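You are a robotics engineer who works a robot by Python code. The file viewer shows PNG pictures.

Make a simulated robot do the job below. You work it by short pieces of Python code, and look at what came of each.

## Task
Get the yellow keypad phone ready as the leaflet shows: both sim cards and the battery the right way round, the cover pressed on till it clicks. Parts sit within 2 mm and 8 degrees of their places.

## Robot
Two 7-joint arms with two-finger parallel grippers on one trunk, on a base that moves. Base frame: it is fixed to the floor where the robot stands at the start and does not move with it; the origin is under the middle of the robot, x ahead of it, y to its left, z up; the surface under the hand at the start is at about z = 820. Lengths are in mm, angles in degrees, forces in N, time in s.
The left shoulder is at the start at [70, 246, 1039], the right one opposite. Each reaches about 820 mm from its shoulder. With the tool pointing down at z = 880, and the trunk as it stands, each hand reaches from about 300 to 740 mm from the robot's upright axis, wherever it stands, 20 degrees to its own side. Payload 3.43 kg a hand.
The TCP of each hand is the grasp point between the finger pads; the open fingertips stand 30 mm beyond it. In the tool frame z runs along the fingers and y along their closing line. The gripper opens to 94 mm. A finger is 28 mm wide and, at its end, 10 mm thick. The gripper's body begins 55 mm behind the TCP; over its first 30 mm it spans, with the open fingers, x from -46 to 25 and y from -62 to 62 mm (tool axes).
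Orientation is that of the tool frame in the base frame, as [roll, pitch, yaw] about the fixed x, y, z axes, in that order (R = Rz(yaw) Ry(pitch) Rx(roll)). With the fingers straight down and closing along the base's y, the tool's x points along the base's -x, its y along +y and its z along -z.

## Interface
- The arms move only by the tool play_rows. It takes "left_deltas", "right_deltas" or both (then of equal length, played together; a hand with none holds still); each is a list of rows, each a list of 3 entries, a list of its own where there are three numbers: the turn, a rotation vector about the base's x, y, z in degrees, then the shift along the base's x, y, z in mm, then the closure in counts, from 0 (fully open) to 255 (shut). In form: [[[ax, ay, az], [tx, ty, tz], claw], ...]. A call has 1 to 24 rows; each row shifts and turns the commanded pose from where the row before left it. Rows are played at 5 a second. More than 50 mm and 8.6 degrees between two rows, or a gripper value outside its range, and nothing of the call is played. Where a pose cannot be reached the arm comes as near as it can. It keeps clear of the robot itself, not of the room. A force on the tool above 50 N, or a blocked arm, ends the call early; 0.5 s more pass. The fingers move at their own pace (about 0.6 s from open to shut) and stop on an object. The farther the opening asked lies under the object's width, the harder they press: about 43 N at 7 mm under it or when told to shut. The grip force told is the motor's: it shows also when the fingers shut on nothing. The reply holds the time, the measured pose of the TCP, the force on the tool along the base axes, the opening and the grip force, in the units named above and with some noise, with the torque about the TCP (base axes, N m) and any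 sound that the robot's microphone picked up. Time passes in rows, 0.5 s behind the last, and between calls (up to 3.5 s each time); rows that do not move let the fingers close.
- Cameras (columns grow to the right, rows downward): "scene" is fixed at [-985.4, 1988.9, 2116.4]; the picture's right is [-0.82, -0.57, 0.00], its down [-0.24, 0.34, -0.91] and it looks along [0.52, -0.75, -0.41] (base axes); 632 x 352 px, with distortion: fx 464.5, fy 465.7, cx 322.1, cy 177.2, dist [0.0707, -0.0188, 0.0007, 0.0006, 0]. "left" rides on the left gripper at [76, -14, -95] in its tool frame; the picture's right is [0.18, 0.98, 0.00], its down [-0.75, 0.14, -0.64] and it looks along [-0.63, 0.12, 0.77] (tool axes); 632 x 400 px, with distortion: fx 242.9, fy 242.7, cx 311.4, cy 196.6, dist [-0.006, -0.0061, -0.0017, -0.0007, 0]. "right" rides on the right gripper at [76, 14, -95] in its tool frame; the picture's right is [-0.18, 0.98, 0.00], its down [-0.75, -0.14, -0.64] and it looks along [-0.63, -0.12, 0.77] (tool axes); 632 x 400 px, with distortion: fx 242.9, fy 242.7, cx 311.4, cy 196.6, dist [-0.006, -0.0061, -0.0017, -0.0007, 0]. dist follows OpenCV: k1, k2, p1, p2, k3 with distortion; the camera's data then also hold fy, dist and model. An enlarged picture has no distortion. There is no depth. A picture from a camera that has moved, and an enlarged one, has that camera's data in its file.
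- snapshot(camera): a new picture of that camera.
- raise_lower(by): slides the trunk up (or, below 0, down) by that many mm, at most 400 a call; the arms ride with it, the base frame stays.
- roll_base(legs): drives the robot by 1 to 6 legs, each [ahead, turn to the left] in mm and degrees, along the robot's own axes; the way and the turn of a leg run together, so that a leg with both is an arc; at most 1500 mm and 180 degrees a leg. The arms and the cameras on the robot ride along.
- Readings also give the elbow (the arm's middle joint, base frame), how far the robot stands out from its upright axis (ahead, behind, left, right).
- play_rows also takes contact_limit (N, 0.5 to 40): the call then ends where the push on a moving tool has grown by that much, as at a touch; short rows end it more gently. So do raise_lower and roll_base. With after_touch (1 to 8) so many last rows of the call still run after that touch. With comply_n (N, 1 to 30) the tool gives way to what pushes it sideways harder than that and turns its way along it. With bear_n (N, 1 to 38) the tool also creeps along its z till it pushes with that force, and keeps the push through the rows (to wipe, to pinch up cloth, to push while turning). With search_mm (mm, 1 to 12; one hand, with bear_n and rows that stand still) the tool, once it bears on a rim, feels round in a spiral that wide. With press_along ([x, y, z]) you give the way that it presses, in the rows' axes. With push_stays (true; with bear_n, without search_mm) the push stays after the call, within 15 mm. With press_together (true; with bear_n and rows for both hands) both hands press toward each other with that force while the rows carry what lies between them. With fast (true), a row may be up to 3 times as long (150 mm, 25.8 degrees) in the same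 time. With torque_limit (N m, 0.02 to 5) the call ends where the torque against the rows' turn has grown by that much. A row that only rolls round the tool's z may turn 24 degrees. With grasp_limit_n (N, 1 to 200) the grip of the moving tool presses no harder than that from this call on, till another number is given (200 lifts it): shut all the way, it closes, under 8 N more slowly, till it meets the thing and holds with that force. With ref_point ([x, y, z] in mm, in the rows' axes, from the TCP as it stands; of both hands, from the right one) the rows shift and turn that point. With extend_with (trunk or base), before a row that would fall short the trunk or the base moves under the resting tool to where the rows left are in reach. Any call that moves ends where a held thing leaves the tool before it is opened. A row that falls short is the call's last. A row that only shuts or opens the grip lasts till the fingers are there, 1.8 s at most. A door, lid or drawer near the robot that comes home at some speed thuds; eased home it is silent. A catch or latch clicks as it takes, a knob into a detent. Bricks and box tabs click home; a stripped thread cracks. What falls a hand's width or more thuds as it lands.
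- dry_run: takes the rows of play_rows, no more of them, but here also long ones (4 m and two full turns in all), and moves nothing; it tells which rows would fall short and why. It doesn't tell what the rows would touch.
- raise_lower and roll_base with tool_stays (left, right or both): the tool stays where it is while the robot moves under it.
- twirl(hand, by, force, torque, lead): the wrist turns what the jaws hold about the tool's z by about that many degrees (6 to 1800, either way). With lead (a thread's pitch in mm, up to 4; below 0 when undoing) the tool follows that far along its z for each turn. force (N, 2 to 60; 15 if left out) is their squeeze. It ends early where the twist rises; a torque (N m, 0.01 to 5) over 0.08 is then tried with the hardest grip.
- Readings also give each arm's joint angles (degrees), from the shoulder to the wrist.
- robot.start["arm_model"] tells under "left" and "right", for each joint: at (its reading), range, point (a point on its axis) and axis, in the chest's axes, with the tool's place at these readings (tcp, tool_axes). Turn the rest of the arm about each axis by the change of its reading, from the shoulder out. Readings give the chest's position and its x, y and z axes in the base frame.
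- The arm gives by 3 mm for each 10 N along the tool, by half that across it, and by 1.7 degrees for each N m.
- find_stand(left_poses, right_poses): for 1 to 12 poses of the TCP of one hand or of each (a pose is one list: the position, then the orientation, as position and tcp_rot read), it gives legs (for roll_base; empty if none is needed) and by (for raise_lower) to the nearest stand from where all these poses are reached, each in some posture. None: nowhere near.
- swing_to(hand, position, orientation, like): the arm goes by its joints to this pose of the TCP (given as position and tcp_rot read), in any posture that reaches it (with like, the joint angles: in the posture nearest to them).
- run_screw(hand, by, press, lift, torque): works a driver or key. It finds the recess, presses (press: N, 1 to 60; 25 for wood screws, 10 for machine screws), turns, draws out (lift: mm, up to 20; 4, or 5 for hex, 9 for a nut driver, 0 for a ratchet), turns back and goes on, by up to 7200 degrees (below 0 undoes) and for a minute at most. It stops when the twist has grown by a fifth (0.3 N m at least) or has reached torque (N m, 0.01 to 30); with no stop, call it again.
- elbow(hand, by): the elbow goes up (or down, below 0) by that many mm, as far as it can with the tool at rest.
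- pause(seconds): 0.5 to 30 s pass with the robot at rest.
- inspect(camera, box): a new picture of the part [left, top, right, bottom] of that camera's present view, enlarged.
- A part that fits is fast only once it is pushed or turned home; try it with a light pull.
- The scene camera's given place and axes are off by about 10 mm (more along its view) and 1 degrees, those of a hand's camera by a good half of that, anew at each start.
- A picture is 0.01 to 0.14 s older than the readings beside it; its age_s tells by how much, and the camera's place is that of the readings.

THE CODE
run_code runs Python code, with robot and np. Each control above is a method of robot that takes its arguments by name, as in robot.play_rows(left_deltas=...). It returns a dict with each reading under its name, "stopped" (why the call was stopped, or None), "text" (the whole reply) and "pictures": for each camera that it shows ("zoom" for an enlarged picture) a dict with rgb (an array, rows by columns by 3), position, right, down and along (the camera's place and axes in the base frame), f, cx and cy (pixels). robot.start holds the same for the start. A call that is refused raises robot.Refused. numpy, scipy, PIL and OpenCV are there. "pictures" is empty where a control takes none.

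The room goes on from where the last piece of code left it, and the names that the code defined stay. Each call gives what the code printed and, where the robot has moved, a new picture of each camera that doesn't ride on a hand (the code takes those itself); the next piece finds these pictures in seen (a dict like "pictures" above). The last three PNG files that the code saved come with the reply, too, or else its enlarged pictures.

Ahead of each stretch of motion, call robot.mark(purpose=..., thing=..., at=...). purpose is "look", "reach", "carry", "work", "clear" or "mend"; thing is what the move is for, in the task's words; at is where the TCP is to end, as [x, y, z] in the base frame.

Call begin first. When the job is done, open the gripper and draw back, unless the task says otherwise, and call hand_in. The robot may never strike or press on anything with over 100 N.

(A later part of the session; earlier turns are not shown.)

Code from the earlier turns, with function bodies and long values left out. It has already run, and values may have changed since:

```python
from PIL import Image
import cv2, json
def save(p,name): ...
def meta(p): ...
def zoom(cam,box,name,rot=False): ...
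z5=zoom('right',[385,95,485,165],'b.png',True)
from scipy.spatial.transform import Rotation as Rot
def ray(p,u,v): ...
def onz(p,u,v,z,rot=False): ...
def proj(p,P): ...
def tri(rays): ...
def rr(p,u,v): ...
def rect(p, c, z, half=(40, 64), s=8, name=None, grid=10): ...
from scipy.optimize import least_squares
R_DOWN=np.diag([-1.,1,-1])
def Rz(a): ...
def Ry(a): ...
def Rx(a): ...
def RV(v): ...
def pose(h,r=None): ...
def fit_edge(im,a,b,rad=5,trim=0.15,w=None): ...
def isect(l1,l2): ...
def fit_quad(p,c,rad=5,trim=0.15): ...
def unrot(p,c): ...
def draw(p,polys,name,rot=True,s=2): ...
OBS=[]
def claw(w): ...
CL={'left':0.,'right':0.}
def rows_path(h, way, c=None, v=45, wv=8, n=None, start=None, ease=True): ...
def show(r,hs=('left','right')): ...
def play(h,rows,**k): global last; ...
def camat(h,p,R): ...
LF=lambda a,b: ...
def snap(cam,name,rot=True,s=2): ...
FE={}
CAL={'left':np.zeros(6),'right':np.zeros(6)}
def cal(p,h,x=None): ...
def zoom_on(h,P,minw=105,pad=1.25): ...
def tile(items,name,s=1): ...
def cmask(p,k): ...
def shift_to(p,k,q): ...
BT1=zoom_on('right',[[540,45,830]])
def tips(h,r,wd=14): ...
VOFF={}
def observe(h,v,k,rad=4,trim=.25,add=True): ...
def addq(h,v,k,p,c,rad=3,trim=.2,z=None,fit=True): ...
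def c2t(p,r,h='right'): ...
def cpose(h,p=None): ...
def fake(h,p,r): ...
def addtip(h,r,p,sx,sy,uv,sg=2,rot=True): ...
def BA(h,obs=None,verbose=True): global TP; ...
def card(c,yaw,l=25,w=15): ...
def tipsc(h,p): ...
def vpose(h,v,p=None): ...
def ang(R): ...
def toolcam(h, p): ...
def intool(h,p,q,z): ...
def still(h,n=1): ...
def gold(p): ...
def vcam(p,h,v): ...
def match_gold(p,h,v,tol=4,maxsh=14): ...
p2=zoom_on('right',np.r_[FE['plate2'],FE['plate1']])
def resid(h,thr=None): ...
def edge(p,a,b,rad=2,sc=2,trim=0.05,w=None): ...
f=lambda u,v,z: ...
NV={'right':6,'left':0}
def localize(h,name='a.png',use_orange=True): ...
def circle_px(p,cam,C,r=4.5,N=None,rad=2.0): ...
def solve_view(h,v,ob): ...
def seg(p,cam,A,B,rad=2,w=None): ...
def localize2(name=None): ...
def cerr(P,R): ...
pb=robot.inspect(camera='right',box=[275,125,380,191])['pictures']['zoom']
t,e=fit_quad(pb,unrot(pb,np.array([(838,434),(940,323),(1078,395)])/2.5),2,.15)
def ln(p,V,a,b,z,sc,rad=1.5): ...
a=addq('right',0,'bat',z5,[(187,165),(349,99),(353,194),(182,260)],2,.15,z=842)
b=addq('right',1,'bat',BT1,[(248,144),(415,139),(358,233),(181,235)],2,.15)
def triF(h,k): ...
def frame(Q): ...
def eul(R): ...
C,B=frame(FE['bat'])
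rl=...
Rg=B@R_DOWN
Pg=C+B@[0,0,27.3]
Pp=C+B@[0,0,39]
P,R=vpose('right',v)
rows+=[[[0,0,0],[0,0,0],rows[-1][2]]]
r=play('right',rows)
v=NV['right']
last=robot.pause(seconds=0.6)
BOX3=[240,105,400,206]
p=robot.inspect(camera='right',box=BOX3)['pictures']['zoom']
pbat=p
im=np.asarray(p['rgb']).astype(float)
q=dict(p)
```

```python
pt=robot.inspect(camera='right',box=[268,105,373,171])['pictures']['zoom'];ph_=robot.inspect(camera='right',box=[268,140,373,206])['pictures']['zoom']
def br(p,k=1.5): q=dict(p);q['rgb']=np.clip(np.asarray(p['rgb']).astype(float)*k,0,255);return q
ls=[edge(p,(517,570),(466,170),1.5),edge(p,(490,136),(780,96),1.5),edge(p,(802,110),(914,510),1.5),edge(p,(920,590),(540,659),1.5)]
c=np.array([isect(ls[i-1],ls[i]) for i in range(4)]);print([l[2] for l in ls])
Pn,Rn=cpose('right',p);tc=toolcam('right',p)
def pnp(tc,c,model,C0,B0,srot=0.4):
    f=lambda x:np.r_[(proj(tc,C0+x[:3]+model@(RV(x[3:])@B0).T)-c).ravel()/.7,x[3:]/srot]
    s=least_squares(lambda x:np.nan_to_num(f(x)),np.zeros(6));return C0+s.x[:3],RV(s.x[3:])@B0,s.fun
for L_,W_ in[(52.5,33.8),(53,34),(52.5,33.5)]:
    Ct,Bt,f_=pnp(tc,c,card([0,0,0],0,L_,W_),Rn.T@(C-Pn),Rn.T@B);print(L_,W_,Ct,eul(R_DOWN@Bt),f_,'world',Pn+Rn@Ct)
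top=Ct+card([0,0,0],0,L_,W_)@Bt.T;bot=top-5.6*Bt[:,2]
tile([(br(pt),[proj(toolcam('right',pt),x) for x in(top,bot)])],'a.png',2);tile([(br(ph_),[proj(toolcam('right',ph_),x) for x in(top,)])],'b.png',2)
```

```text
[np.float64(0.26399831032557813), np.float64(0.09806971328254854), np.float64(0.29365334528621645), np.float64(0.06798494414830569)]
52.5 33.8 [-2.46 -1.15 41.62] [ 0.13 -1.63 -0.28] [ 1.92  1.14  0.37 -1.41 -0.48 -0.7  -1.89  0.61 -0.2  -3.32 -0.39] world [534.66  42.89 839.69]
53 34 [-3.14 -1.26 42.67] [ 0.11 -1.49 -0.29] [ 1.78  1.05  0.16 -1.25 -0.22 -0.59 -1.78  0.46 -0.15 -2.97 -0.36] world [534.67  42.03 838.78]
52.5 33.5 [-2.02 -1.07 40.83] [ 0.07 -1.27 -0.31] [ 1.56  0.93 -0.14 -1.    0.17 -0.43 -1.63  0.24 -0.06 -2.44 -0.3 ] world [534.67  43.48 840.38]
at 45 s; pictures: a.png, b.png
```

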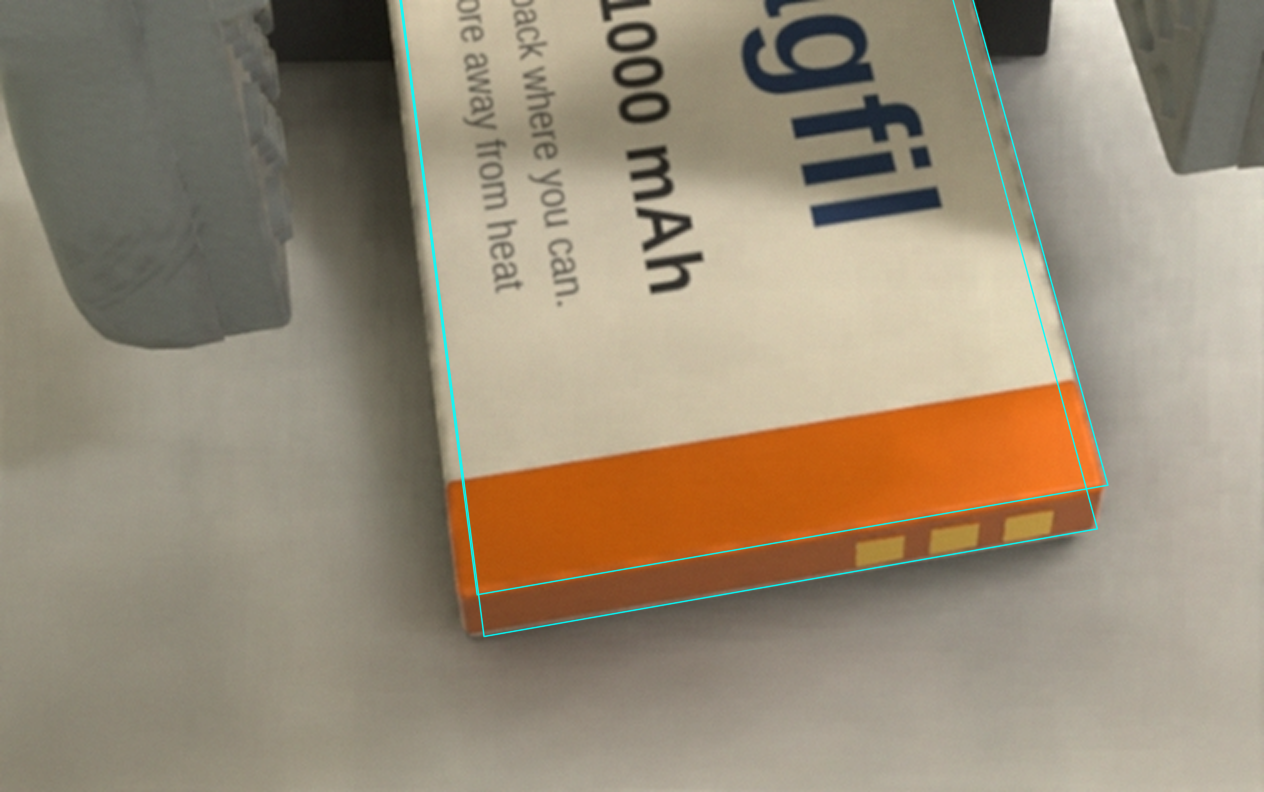

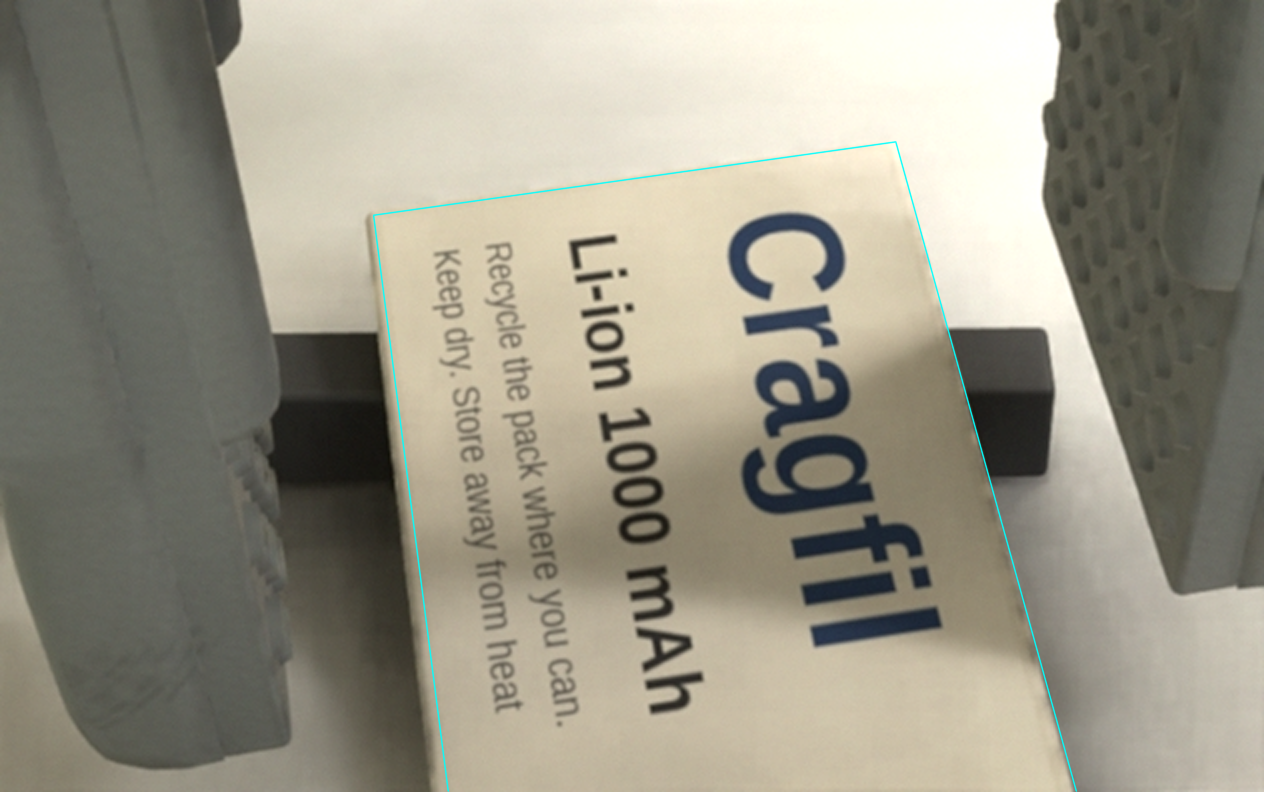

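```python
def rectB(cam,C,B,half=(30,21),s=12):
    H,W=int(2*half[0]*s),int(2*half[1]*s);vv,uu=np.mgrid[0:H,0:W]
    Pl=np.stack([half[0]-vv/s,half[1]-uu/s,0*vv],-1).reshape(-1,3)
    q=proj(cam,C+Pl@B.T).reshape(H,W,2).astype(np.float32)
    return cv2.remap(np.asarray(cam['rgb']).astype(np.uint8),q[...,0],q[...,1],cv2.INTER_CUBIC)
def prep(im):
    g=np.log(im.astype(np.float32).sum(2)+30);return cv2.GaussianBlur(g,(0,0),2.5)-cv2.GaussianBlur(g,(0,0),14)
def match(ref,im,xy,half=(30,21),s=12,r=4.0,sr=2.2):
    a,b=prep(ref),prep(im);out=[]
    for x,y in xy:
        v_,u_=int(round((half[0]-x)*s)),int(round((half[1]-y)*s));k=int(r*s);m=int(sr*s)
        res=cv2.matchTemplate(b[v_-k-m:v_+k+m+1,u_-k-m:u_+k+m+1],a[v_-k:v_+k+1,u_-k:u_+k+1],cv2.TM_CCOEFF_NORMED)
        i,j=np.unravel_index(res[1:-1,1:-1].argmax(),(res.shape[0]-2,res.shape[1]-2));i+=1;j+=1
        di=.5*(res[i-1,j]-res[i+1,j])/(res[i-1,j]-2*res[i,j]+res[i+1,j]);dj=.5*(res[i,j-1]-res[i,j+1])/(res[i,j-1]-2*res[i,j]+res[i,j+1])
        out.append([x-(i+di-m)/s,y-(j+dj-m)/s,res[i,j]])
    return np.array(out)
REF=rectB(tc,Ct,Bt);XY=np.array([[-13,10],[19,10],[19,-8],[-11,-9],[3,10],[4,-8],[-13,3],[19,3]],float)
OBS[:]=[o for o in OBS if o[2] not in('label','bat')]
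OBS.append(('right',v,'label',p,proj(tc,Ct+np.c_[XY,0*XY[:,0]]@Bt.T)));ims=[REF]
for v_,pp in[(0,z5),(1,BT1)]:
    V=vcam(pp,'right',v_);im=rectB(V,C,B);ims.append(im);m=match(REF,im,XY);print(m[:,2]);OBS.append(('right',v_,'label',pp,proj(V,C+np.c_[m[:,:2],0*m[:,0]]@B.T)))
FE['label']=C+np.c_[XY,0*XY[:,0]]@B.T
Image.fromarray(np.hstack(ims)).save('a.png')
KEY=[0,1,2,3,4,5,6,7,8,14,15,16,17,18,22,23,v]
BA('right',[o for o in OBS if o[1] in KEY],False);print(CAL['right'],VOFF['right',v]);print(FE['label']);Cl,Bl=frame(FE['label'][:4]);P,R=vpose('right',v,p);print(P,ang(R))
Lt=(FE['label']-P)@R;print(Lt);co=np.linalg.lstsq(np.c_[Lt[:,:2],np.ones(8)],Lt[:,2],rcond=None)[0];print(np.degrees(co[:2]),co[2],FE['green'][:,2].mean(),FE['orange'][:,2].mean())
```

```text
[0.96 0.96 0.99 0.98 0.95 0.98 0.98 0.96]
[0.95 0.96 0.99 0.98 0.95 0.98 0.96 0.96]
[ -2.36  -3.94 -12.73  -0.62  -0.02   0.07] [-0.19  0.6   0.05 -0.02 -0.01 -0.  ]
[[541.99  58.18 839.21]
 [547.46  27.28 845.14]
 [529.87  24.29 845.72]
 [523.83  53.11 840.2 ]
 [544.72  42.73 842.15]
 [527.32  38.78 842.92]
 [535.16  57.02 839.43]
 [540.62  26.11 845.37]]
[535.24  52.51 880.62] [ -1.99 -10.19 -79.64]
[[ 11.62   9.04  39.7 ]
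 [-20.32   8.86  39.42]
 [-20.19  -8.99  39.43]
 [  9.75  -9.75  39.68]
 [ -4.34   8.94  39.58]
 [ -5.22  -8.89  39.58]
 [ 11.67   2.11  39.7 ]
 [-20.27   1.91  39.42]]
[ 0.5  -0.01] 39.60392457274796 831.8965237679643 844.4563479687665
at 45 s; pictures: a.png
```

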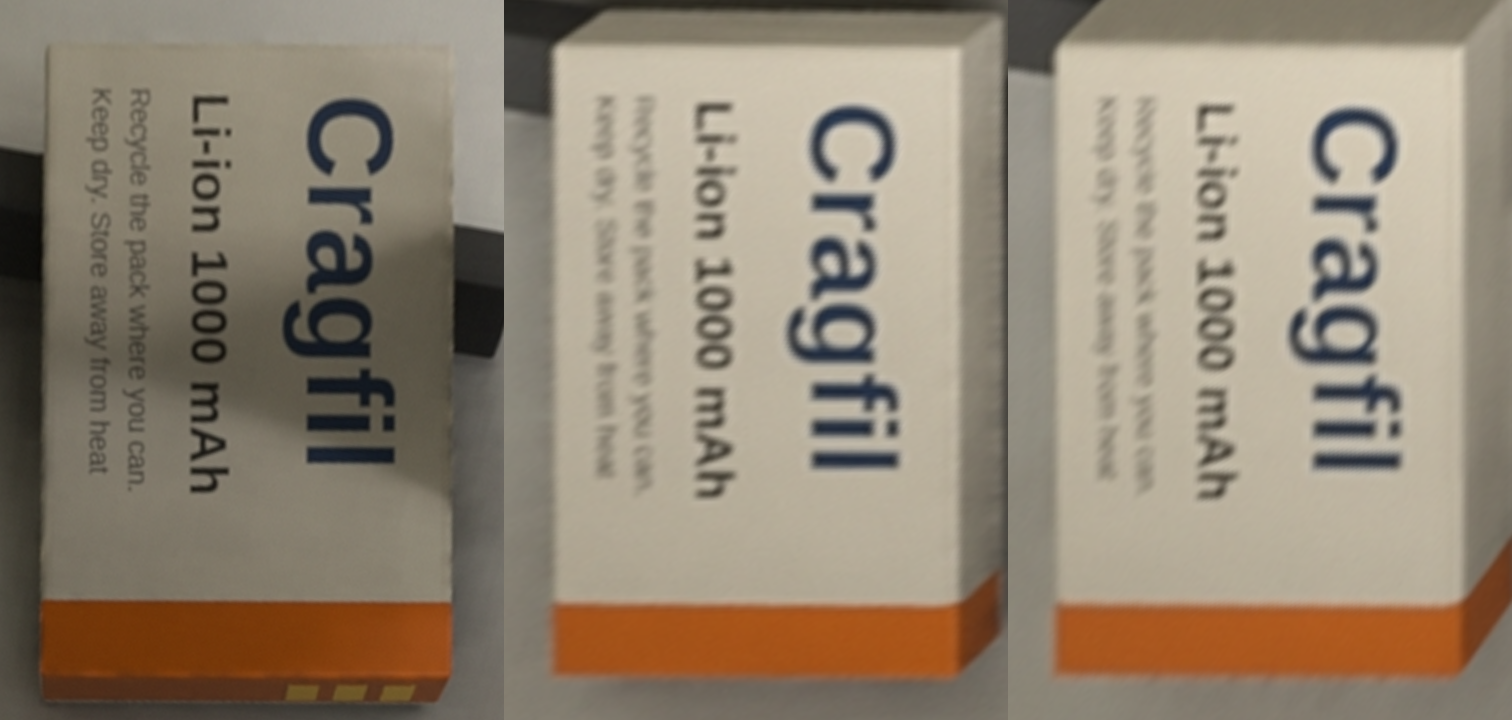

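```python
def onplane(cam,q,C,n):
    o,d=ray(cam,*q);return o+d*((C-o)@n)/(d@n)
nb=np.array([co[0],co[1],-1]);nb/=np.linalg.norm(nb);C_=np.array([0,0,co[2]])
def lnp(p,a,b,rad=1): l=edge(p,a,b,rad);t=toolcam('right',p);return np.array([onplane(t,l[0],C_,nb),onplane(t,l[1],C_,nb)])
E={'L1':lnp(pt,(448,488),(461,590)),'L2':lnp(ph_,(377,340),(393,475)),'R1':lnp(pt,(1077,388),(1102,482)),'R2':lnp(ph_,(948,335),(987,472)),'H':lnp(ph_,(400,211),(870,145)),'T':lnp(pt,(490,593),(1080,490)),'Tb':lnp(pt,(490,633),(1080,530)),'band':lnp(pt,(470,479),(1060,384))}
for k in E: print(k,E[k].ravel())
yl=np.r_[E['L1'],E['L2']];yr=np.r_[E['R1'],E['R2']];kl=np.polyfit(yl[:,0],yl[:,1],1);kr=np.polyfit(yr[:,0],yr[:,1],1);print(kl,kr)
xc=(E['H'][:,0].mean()+E['T'][:,0].mean())/2;k_=(kl+kr)/2
Ct=np.array([xc,np.polyval(k_,xc),co[2]+co[0]*xc]);bx=-np.array([1,k_[0],co[0]]);bx/=np.linalg.norm(bx);by=np.cross(nb,bx);Bt=np.array([bx,by,np.cross(bx,by)]).T
tc=toolcam('right',pbat);REF=rectB(tc,Ct,Bt);print(Ct,eul(R_DOWN@Bt))
XY3=np.c_[XY,0*XY[:,0]]
def batfit(C0,B0,box=[256,118,381,197],name='a.png',srot=.3):
    p=robot.inspect(camera='right',box=box)['pictures']['zoom'];t=toolcam('right',p);C1,B1=C0,B0
    for it in range(3):
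        m=match(REF,rectB(t,C1,B1),XY,sr=3);q=proj(t,C1+np.c_[m[:,:2],0*m[:,0]]@B1.T);q[m[:,2]<.75]=np.nan
        f=lambda x:np.nan_to_num(np.r_[(proj(t,C0+x[:3]+XY3@(RV(x[3:])@B0).T)-q).ravel()/.2,x[3:]/srot])
        s=least_squares(f,np.zeros(6),loss='soft_l1');C1,B1=C0+s.x[:3],RV(s.x[3:])@B0
    print('battery in tool',C1,eul(R_DOWN@B1),'ncc',m[:,2],'rms %.2f'%np.sqrt(np.mean(s.fun**2)))
    if name: tile([(br(p,1.3),[proj(t,C1+card([0,0,0],0,52.5,34)@B1.T)])],name,2)
    return C1,B1,p
Rg=R@Bt@R_DOWN;Pg=P+R@(Ct+Bt@[0,0,27.3]);print(Pg-P,ang(Rg))
r=play('right',rows_path('right',[(Pg,Rg)],n=4,start=(P,R))+still('right',2),contact_limit=4)
Cb,Bb,p=batfit(np.array([0,0,27.3]),R_DOWN)
```

```text
L1 [18.82 16.57 39.76 24.42 16.62 39.81]
L2 [-17.99  16.24  39.45  -8.25  16.37  39.53]
R1 [ 19.39 -17.19  39.77  24.8  -17.1   39.82]
R2 [-12.02 -17.59  39.5   -2.08 -17.46  39.59]
H [-27.73  13.81  39.36 -27.49 -16.1   39.37]
T [ 24.84  15.1   39.82  25.09 -15.8   39.82]
Tb [ 26.96  15.37  39.83  27.25 -15.23  39.84]
band [ 18.47  15.32  39.76  18.9  -16.33  39.77]
[ 0.01 16.42] [  0.01 -17.43]
[-1.32 -0.52 39.59] [ 0.01 -0.5  -0.62]
[ -0.36  -3.36 -11.88] [ -1.87 -10.71 -80.25]
stopped: None t 46.5 []
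right [534.2, 47.6, 868.3] [-178.3, 10.6, 99.2] F [0.2, 0.2, 0.3] T [-0.02, 0.0, 0.03] w 44.7 g 0.1
battery in tool [ 1.09 -0.37 26.35] [0.07 0.06 0.42] ncc [0.98 0.94 0.46 0.99 0.96 1.   1.   0.75] rms 0.41
at 47 s; pictures: scene, a.png
```

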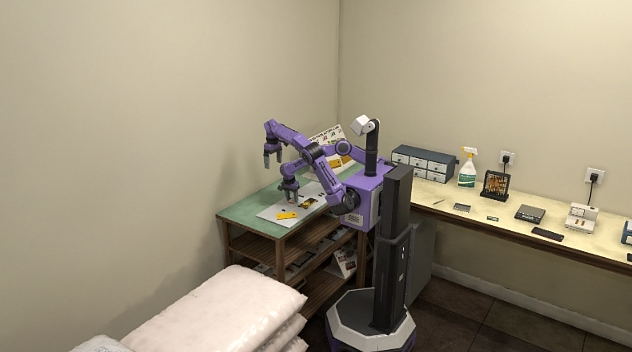

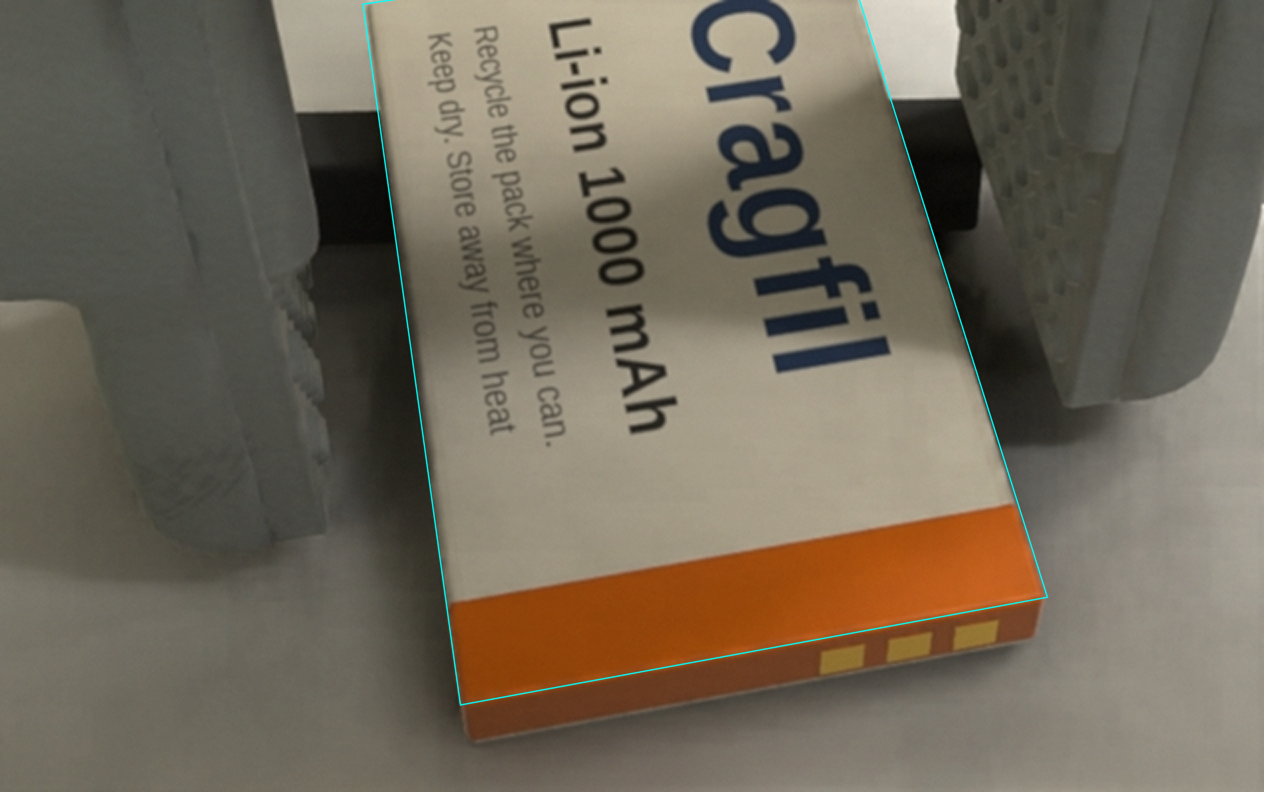

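```python
P,R=cpose('right');d=R@[0.5,-0.3,-1.1];cw=int(claw(38))
r=play('right',[[[0,0,.3],d.tolist(),cw]]+[[[0,0,0],[0,0,0],cw]]*2)
BOX4=[250,118,388,205]
Cb,Bb,p=batfit(np.array([0.6,0,27.3]),R_DOWN,BOX4)
if 26.8<Cb[2]<28.0:
    r=play('right',[[[0,0,0],[0,0,0],255]]*3,grasp_limit_n=18);print(r.get('right_mean force'))
    Cb,Bb,p=batfit(Cb,Bb,BOX4)
```

```text
stopped: None t 47.3 []
right [534.0, 49.6, 870.1] [-178.4, 11.0, 99.8] F [-1.2, -0.1, -0.3] T [-0.02, -0.01, -0.02] w 37.4 g 0.0
battery in tool [-0.06 -0.03 28.16] [-0.17  0.32  0.04] ncc [0.98 0.99 1.   0.99 0.97 1.   1.   1.  ] rms 0.32
at 47 s; pictures: scene, a.png
```

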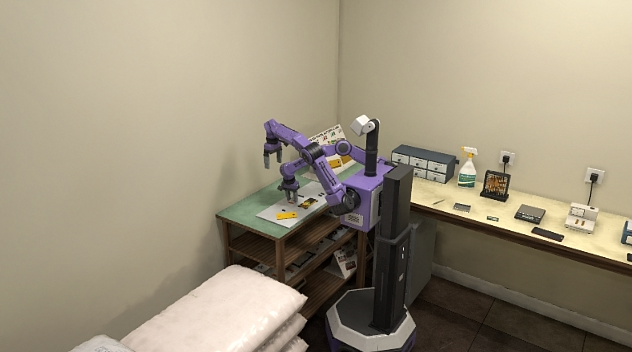

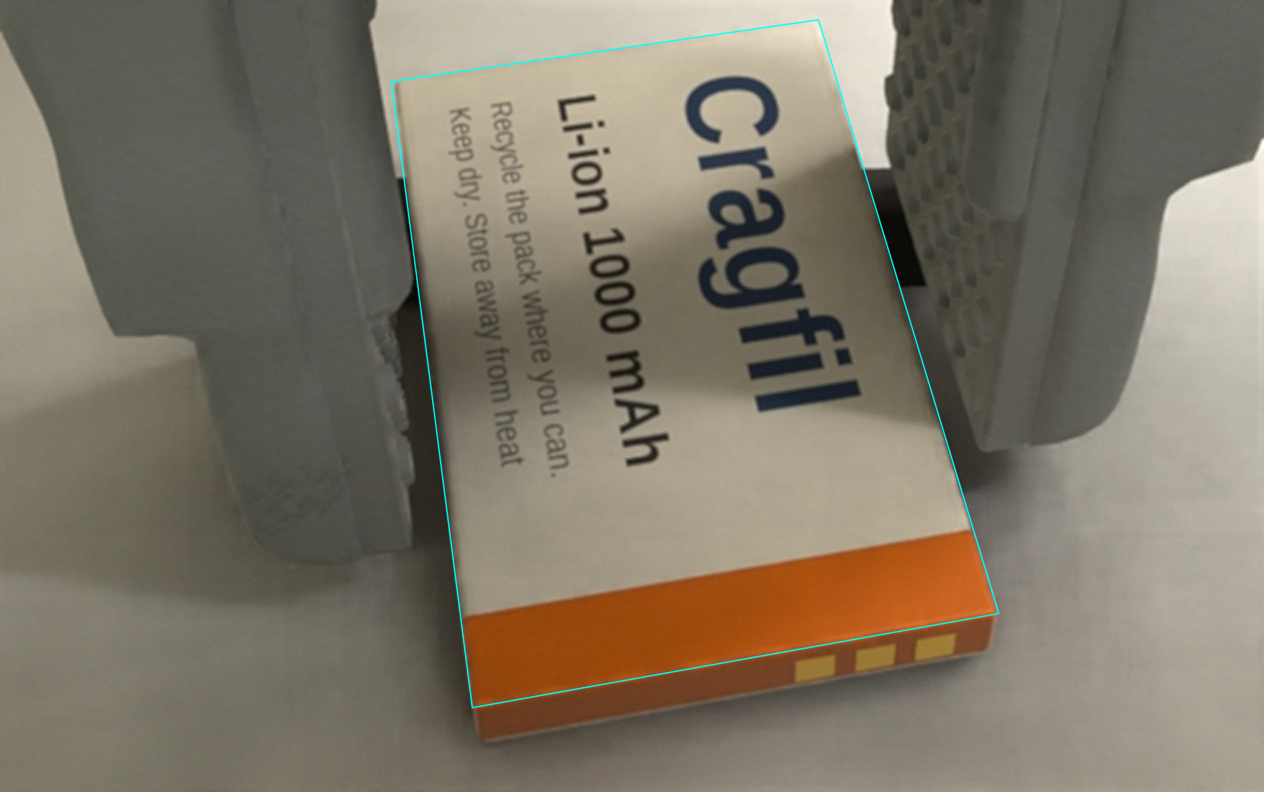

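```python
r=play('right',[[[0,0,0],[0,0,0],255]]*3,grasp_limit_n=14);print(r.get('right_mean force'))
Cb,Bb,p=batfit(Cb,Bb,BOX4)
# bay in the present fit
V=vcam(p2,'right',6);zt=FE['orange'][:,2].mean();print(zt,FE['dot'],FE['plate2'].mean(0))
print('near',ln(p2,V,(230,660),(550,604),zt,2),ln(p2,V,(875,544),(1170,490),zt,2))
print('far',ln(p2,V,(840,24),(965,3),zt,2));print('+y end',ln(p2,V,(214,650),(189,490),zt,2));print('-y end',ln(p2,V,(1176,472),(990,20),zt,2))
p17=[o[3] for o in OBS if o[1]==17 and o[2]=='redtri'][0];V=vcam(p17,'right',17)
print('far',ln(p17,V,(45,258),(280,220),zt,2));print('+y end',ln(p17,V,(28,275),(36,735),zt,2));print('near',ln(p17,V,(50,745),(345,694),zt,2),ln(p17,V,(645,641),(920,590),zt,2));print('-y end',ln(p17,V,(933,578),(903,465),zt,2))
```

```text
stopped: None t 48.2 []
right [533.5, 48.4, 870.9] [-178.4, 11.0, 99.8] F [-0.6, 0.4, 0.8] T [-0.01, -0.02, -0.01] w 33.3 g 11.3
[-0.27, 0.33, 0.2]
battery in tool [-0.24  0.05 28.56] [-0.09  0.3   0.38] ncc [0.96 0.82 1.   0.98 0.96 1.   1.   1.  ] rms 0.56
844.4563479687665 [[442.97 -25.37 844.38]] [442.89  19.5  836.98]
near (array([425.24,  60.54, 844.46]), array([425.25,  43.36, 844.46]), -89.97) (array([425.31,  25.39, 844.46]), array([425.37,   8.61, 844.46]), -89.81)
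far (array([459.68,  17.14, 844.46]), array([459.96,   9.  , 844.46]), -88.03)
+y end (array([425.94,  61.35, 844.46]), array([435.46,  61.35, 844.46]), -0.0)
-y end (array([426.25,   7.83, 844.46]), array([458.1 ,   7.88, 844.46]), 0.08)
far (array([459.91,  60.22, 844.46]), array([459.96,  44.6 , 844.46]), -89.83)
+y end (array([458.58,  61.3 , 844.46]), array([425.82,  61.02, 844.46]), -179.52)
near (array([425.06,  60.15, 844.46]), array([425.12,  43.14, 844.46]), -89.78) (array([425.25,  25.33, 844.46]), array([425.33,   8.51, 844.46]), -89.71)
-y end (array([425.9 ,   7.67, 844.46]), array([433.82,   7.67, 844.46]), 0.01)
at 48 s; pictures: scene, a.png
```

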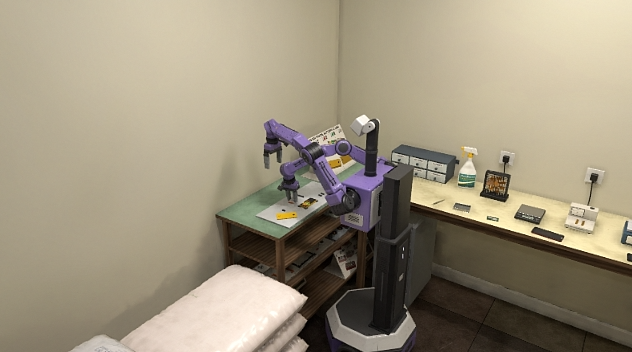

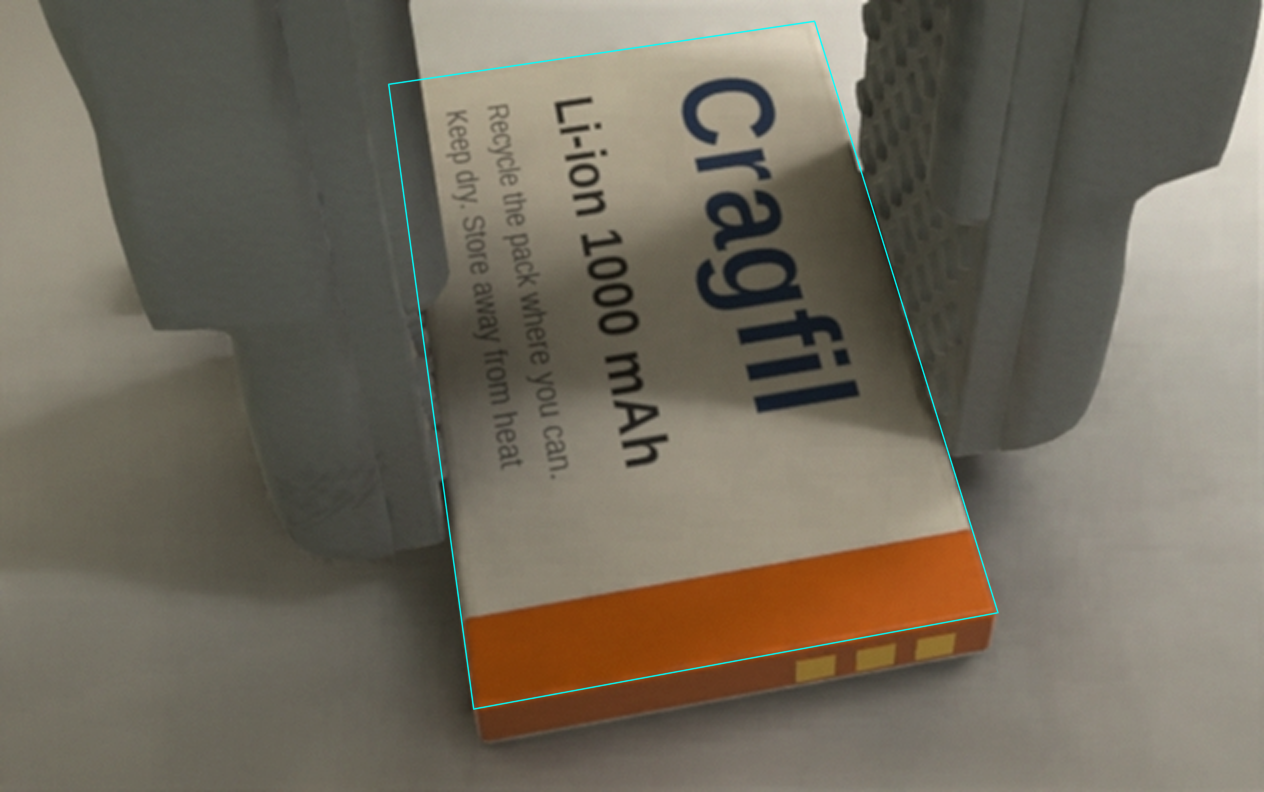

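```python
BAY=np.array([442.85,34.55,zt])
robot.mark(purpose='carry',thing='battery',at=[442.9,34.5,875])
P,R=cpose('right')
rows=rows_path('right',[(P+[0,1,14],Rz(3)@R),([492,40,900],Rz(5)@Ry(-4)@R_DOWN),([442.85,34.4,886],Rz(90)@R_DOWN)],v=7.5,wv=7.7,n=24,start=(P,R),ease=False)
print(max(np.linalg.norm(x[0]) for x in rows),robot.dry_run(right_deltas=rows)['text'])
r=play('right',rows);print(cpose('right')[0],ang(cpose('right')[1]));print([l for l in r['text'].split('\n') if 'allow' in l or 'joint' in l])
Cb,Bb,p=batfit(Cb,Bb,BOX4)
pw2=zoom('right',[225,60,425,205],'b.png',True)
```

```text
7.59312505900566 every row is in reach
stopped: None t 53.6 []
right [443.2, 34.4, 886.5] [-180.0, 0.0, -90.2] F [0.7, -0.1, 0.8] T [0.01, -0.01, 0.01] w 33.3 g 11.7
[443.33  33.5  886.47] [-0.16  0.05 89.95]
['left_joint angles: [150.2, 4.9, 21.4, 59.8, 23.2, -114.2, 53.5]', 'right_joint angles: [110.9, 12.5, 74.3, 94.8, -42.3, -93.4, 15.4]', "right joints allow a turn about the tool's z of: [200.0, -230.0]"]
battery in tool [-0.15  0.04 28.48] [-0.03  0.35  0.36] ncc [0.44 0.76 1.   0.99 0.95 1.   0.98 1.  ] rms 0.70
at 54 s; pictures: scene, a.png, b.png
```

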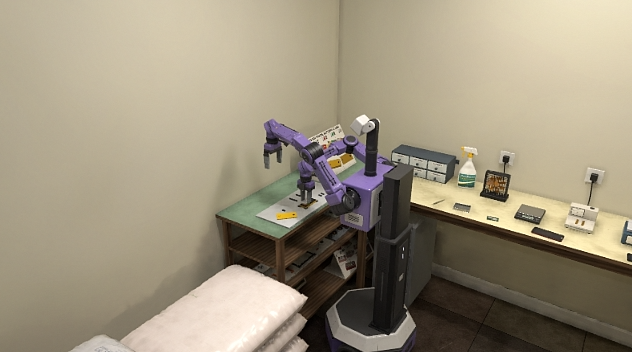

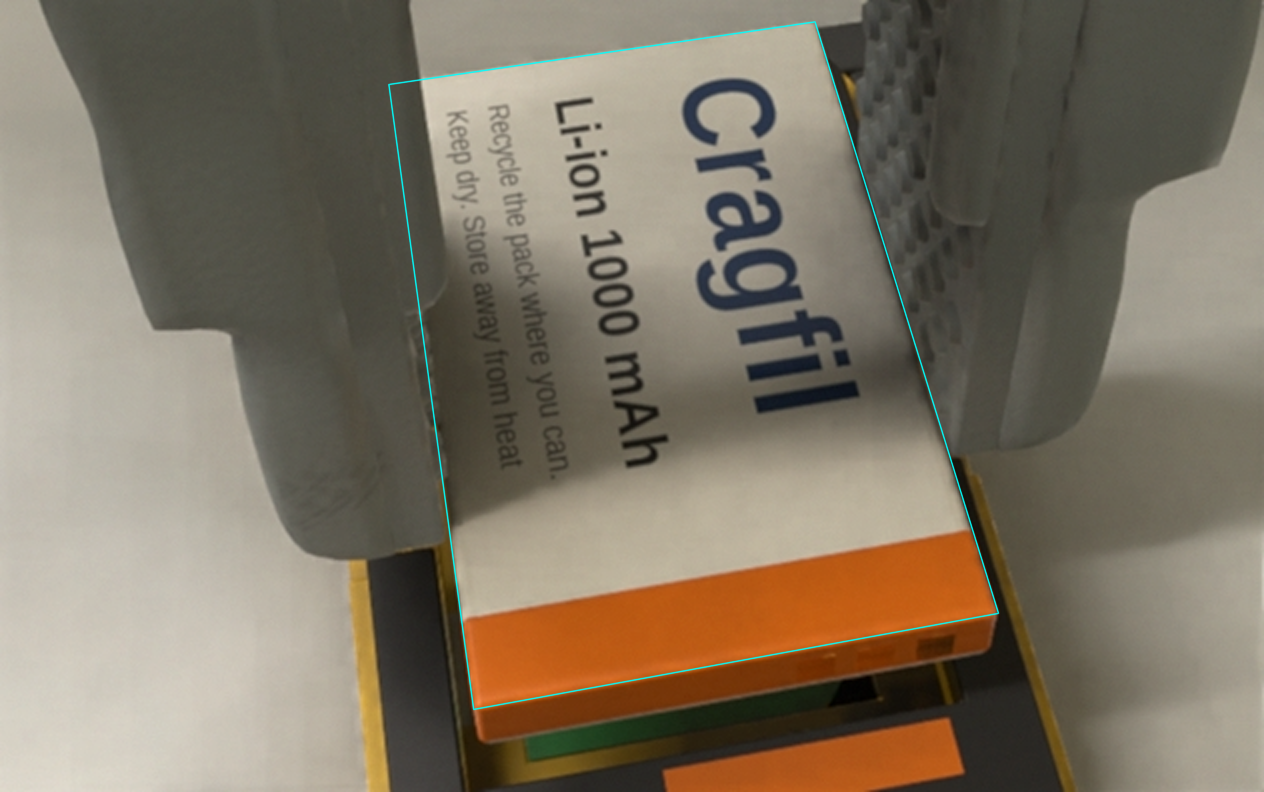

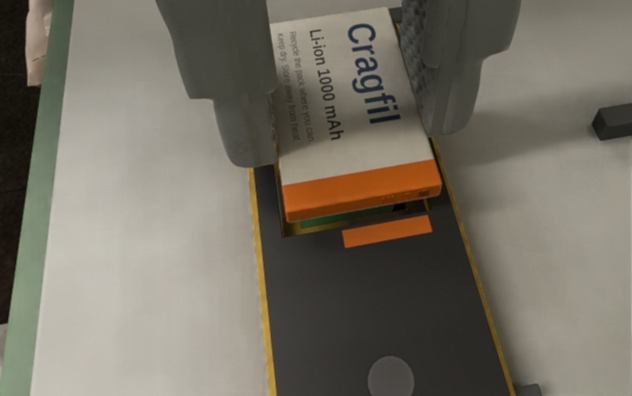

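```python
def localize3(h='right',name='a.png'):
    NV[h]+=1;v=NV[h];pd=zoom_on(h,FE['dot']);p=zoom_on(h,FE['orange']+[-6,4,0])
    ob=[(h,v,'dot',pd,circle_px(pd,cal(pd,h),FE['dot'][0],rad=2.5)[0])];solve_view(h,v,ob)
    ob.append((h,v,'orange',p,fit_quad(p,proj(vcam(p,h,v),FE['orange']),4,.2)[0]));s=solve_view(h,v,ob);OBS.extend(ob)
    P,R=vpose(h,v,p);print('view',v,'off',s.x,'res',s.fun[6:],'tool',P,ang(R));return P,R,p,v
def batstate(name='a.png'):
    P,R,p,v=localize3();Bw=R@Bb;Cw=P+R@Cb-5.5*Bw[:,2];print('battery bottom - bay',Cw-BAY,eul(Bw))
    V=vcam(p,'right',v);tile([(br(p,1.3),[proj(V,x) for x in(card(BAY,90.1,53.5,34.7),FE['orange'],Cw+card([0,0,0],0,52.9,34)@Bw.T)])],name,2);return P,R,Cw,Bw,p,V
P,R,Cw,Bw,p,V=batstate()
```

```text
view 25 off [-0.63 -0.19 -0.19  0.01 -0.   -0.02] res [-0.11  0.08  2.31  1.94  2.18  1.1  -1.35 -2.83 -1.35 -1.81] tool [443.9   33.1  886.49] [-0.17  0.06 89.96]
battery bottom - bay [ 1.1  -1.36  8.05] [-0.2   0.42 90.32]
at 54 s; pictures: a.png
```

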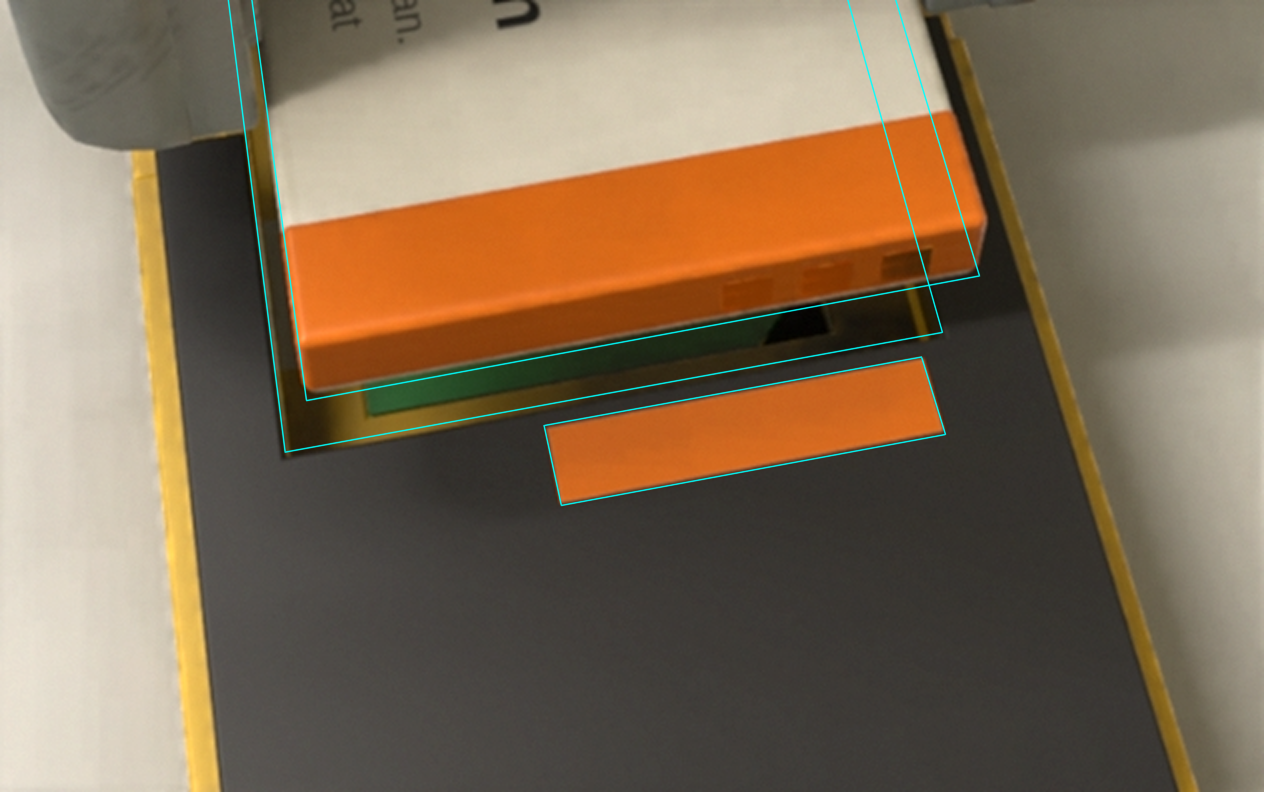

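```python
def bat_target(off,tx,ty):
    Bs=Rx(tx)@Ry(ty)@Rz(90.1);Rs=Bs@Bb.T;return BAY+np.array(off)+5.5*Bs[:,2]-Rs@Cb,Rs
rows=rows_path('right',[bat_target([.5,.4,2.6],2,-1.5)],n=3,start=(P,R))+[[[0,0,0],[0,0,-.5],255]]*9
r=play('right',rows,contact_limit=2.5)
Cb,Bb,_=batfit(Cb,Bb,BOX4,'b.png');P,R,Cw,Bw,p,V=batstate()
```

```text
stopped: None t 56.1 []
right [442.1, 34.0, 877.3] [-178.4, 2.3, -90.2] F [-0.1, 0.5, -0.5] T [0.03, -0.01, -0.02] w 33.3 g 12.2
battery in tool [-0.17  0.05 28.49] [-0.06  0.45  0.3 ] ncc [0.41 0.76 1.   0.99 0.95 1.   0.97 1.  ] rms 0.70
view 26 off [-0.46 -0.17 -0.84  0.01 -0.   -0.01] res [-0.06  0.02  2.2   2.35  1.84  1.79 -1.48 -2.58 -1.49 -1.99] tool [442.16  33.17 876.8 ] [-1.57 -2.26 89.89]
battery bottom - bay [ 0.2   0.09 -1.6 ] [-1.64 -1.81 90.17]
at 56 s; pictures: scene, b.png, a.png
```

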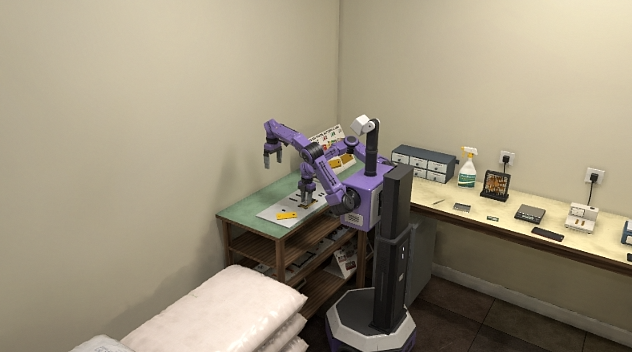

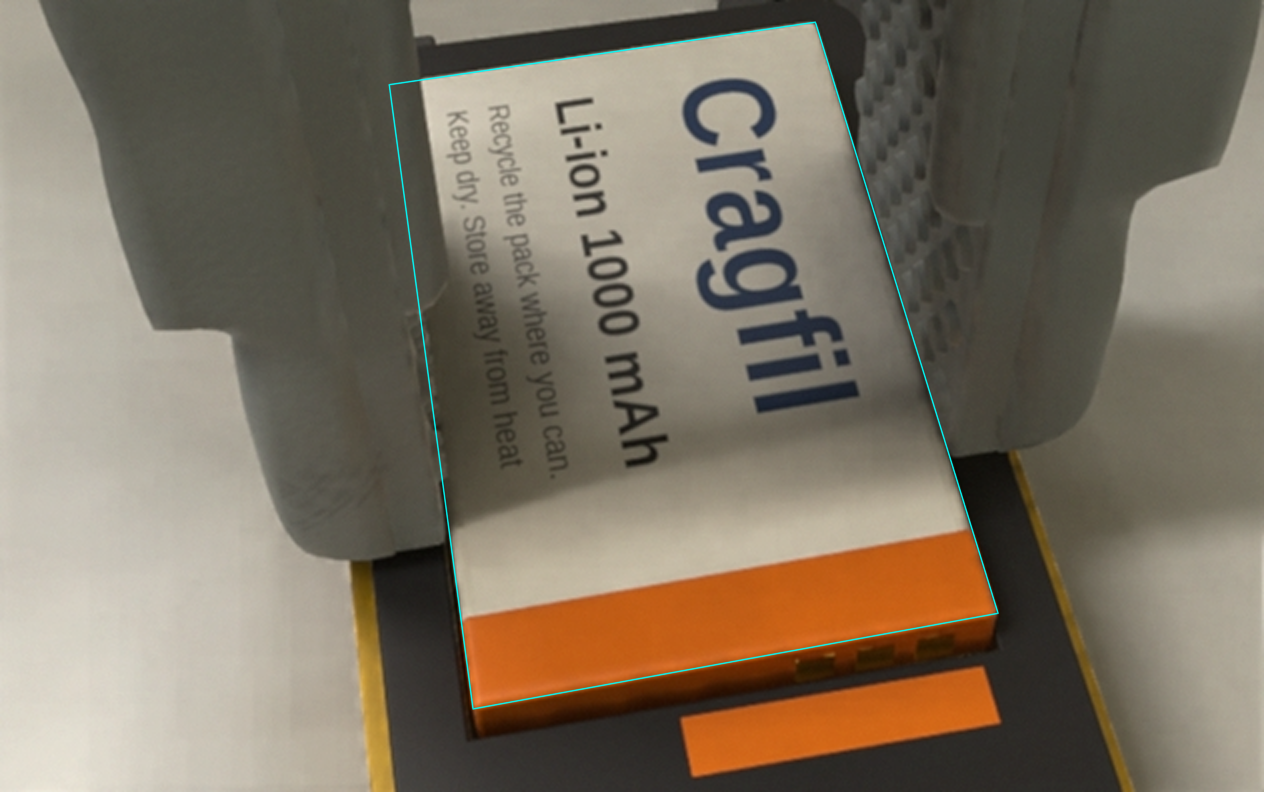

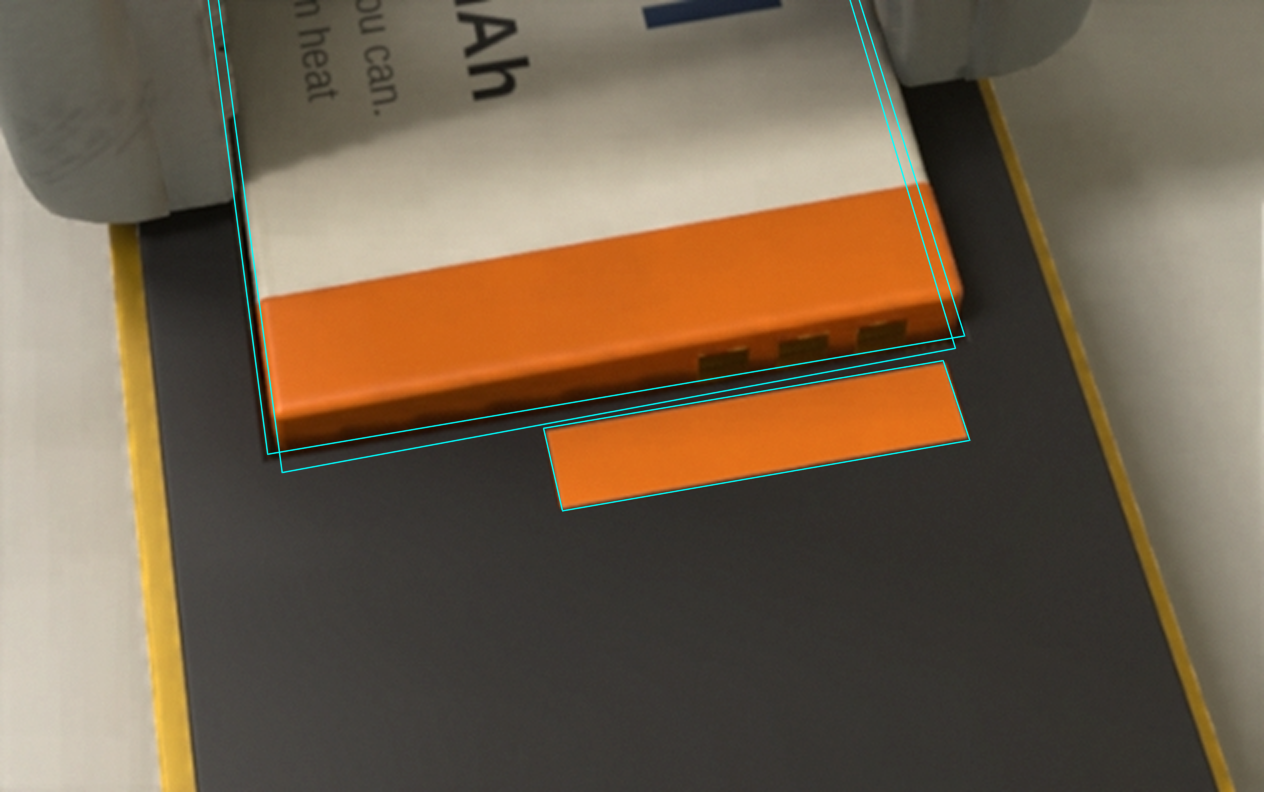

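```python
rows=rows_path('right',[bat_target([0.05,-0.05,-3.3],0,0)],n=4,start=(P,R),ease=False)+[[[0,0,0],[0,0,-.35],255]]*2
r=play('right',rows,contact_limit=5)
Cb,Bb,_=batfit(Cb,Bb,BOX4,'b.png');P,R,Cw,Bw,p,V=batstate()
```

```text
stopped: None t 57.5 []
right [442.0, 34.0, 875.0] [179.9, 0.7, -90.1] F [0.7, 0.5, 0.0] T [-0.03, 0.03, 0.0] w 33.3 g 12.3
battery in tool [-0.14  0.05 28.43] [-0.07  0.53  0.31] ncc [0.43 0.77 1.   0.99 0.95 1.   0.98 1.  ] rms 0.71
view 27 off [-0.22 -1.11 -0.68  0.02  0.02 -0.03] res [-0.23  0.06  2.61  1.84  2.9   1.39 -1.01 -2.76 -0.83 -2.39] tool [443.29  33.64 875.25] [ 0.05 -0.58 89.92]
battery bottom - bay [ 0.37 -0.48 -3.13] [-0.02 -0.05 90.23]
at 58 s; pictures: scene, b.png, a.png
```

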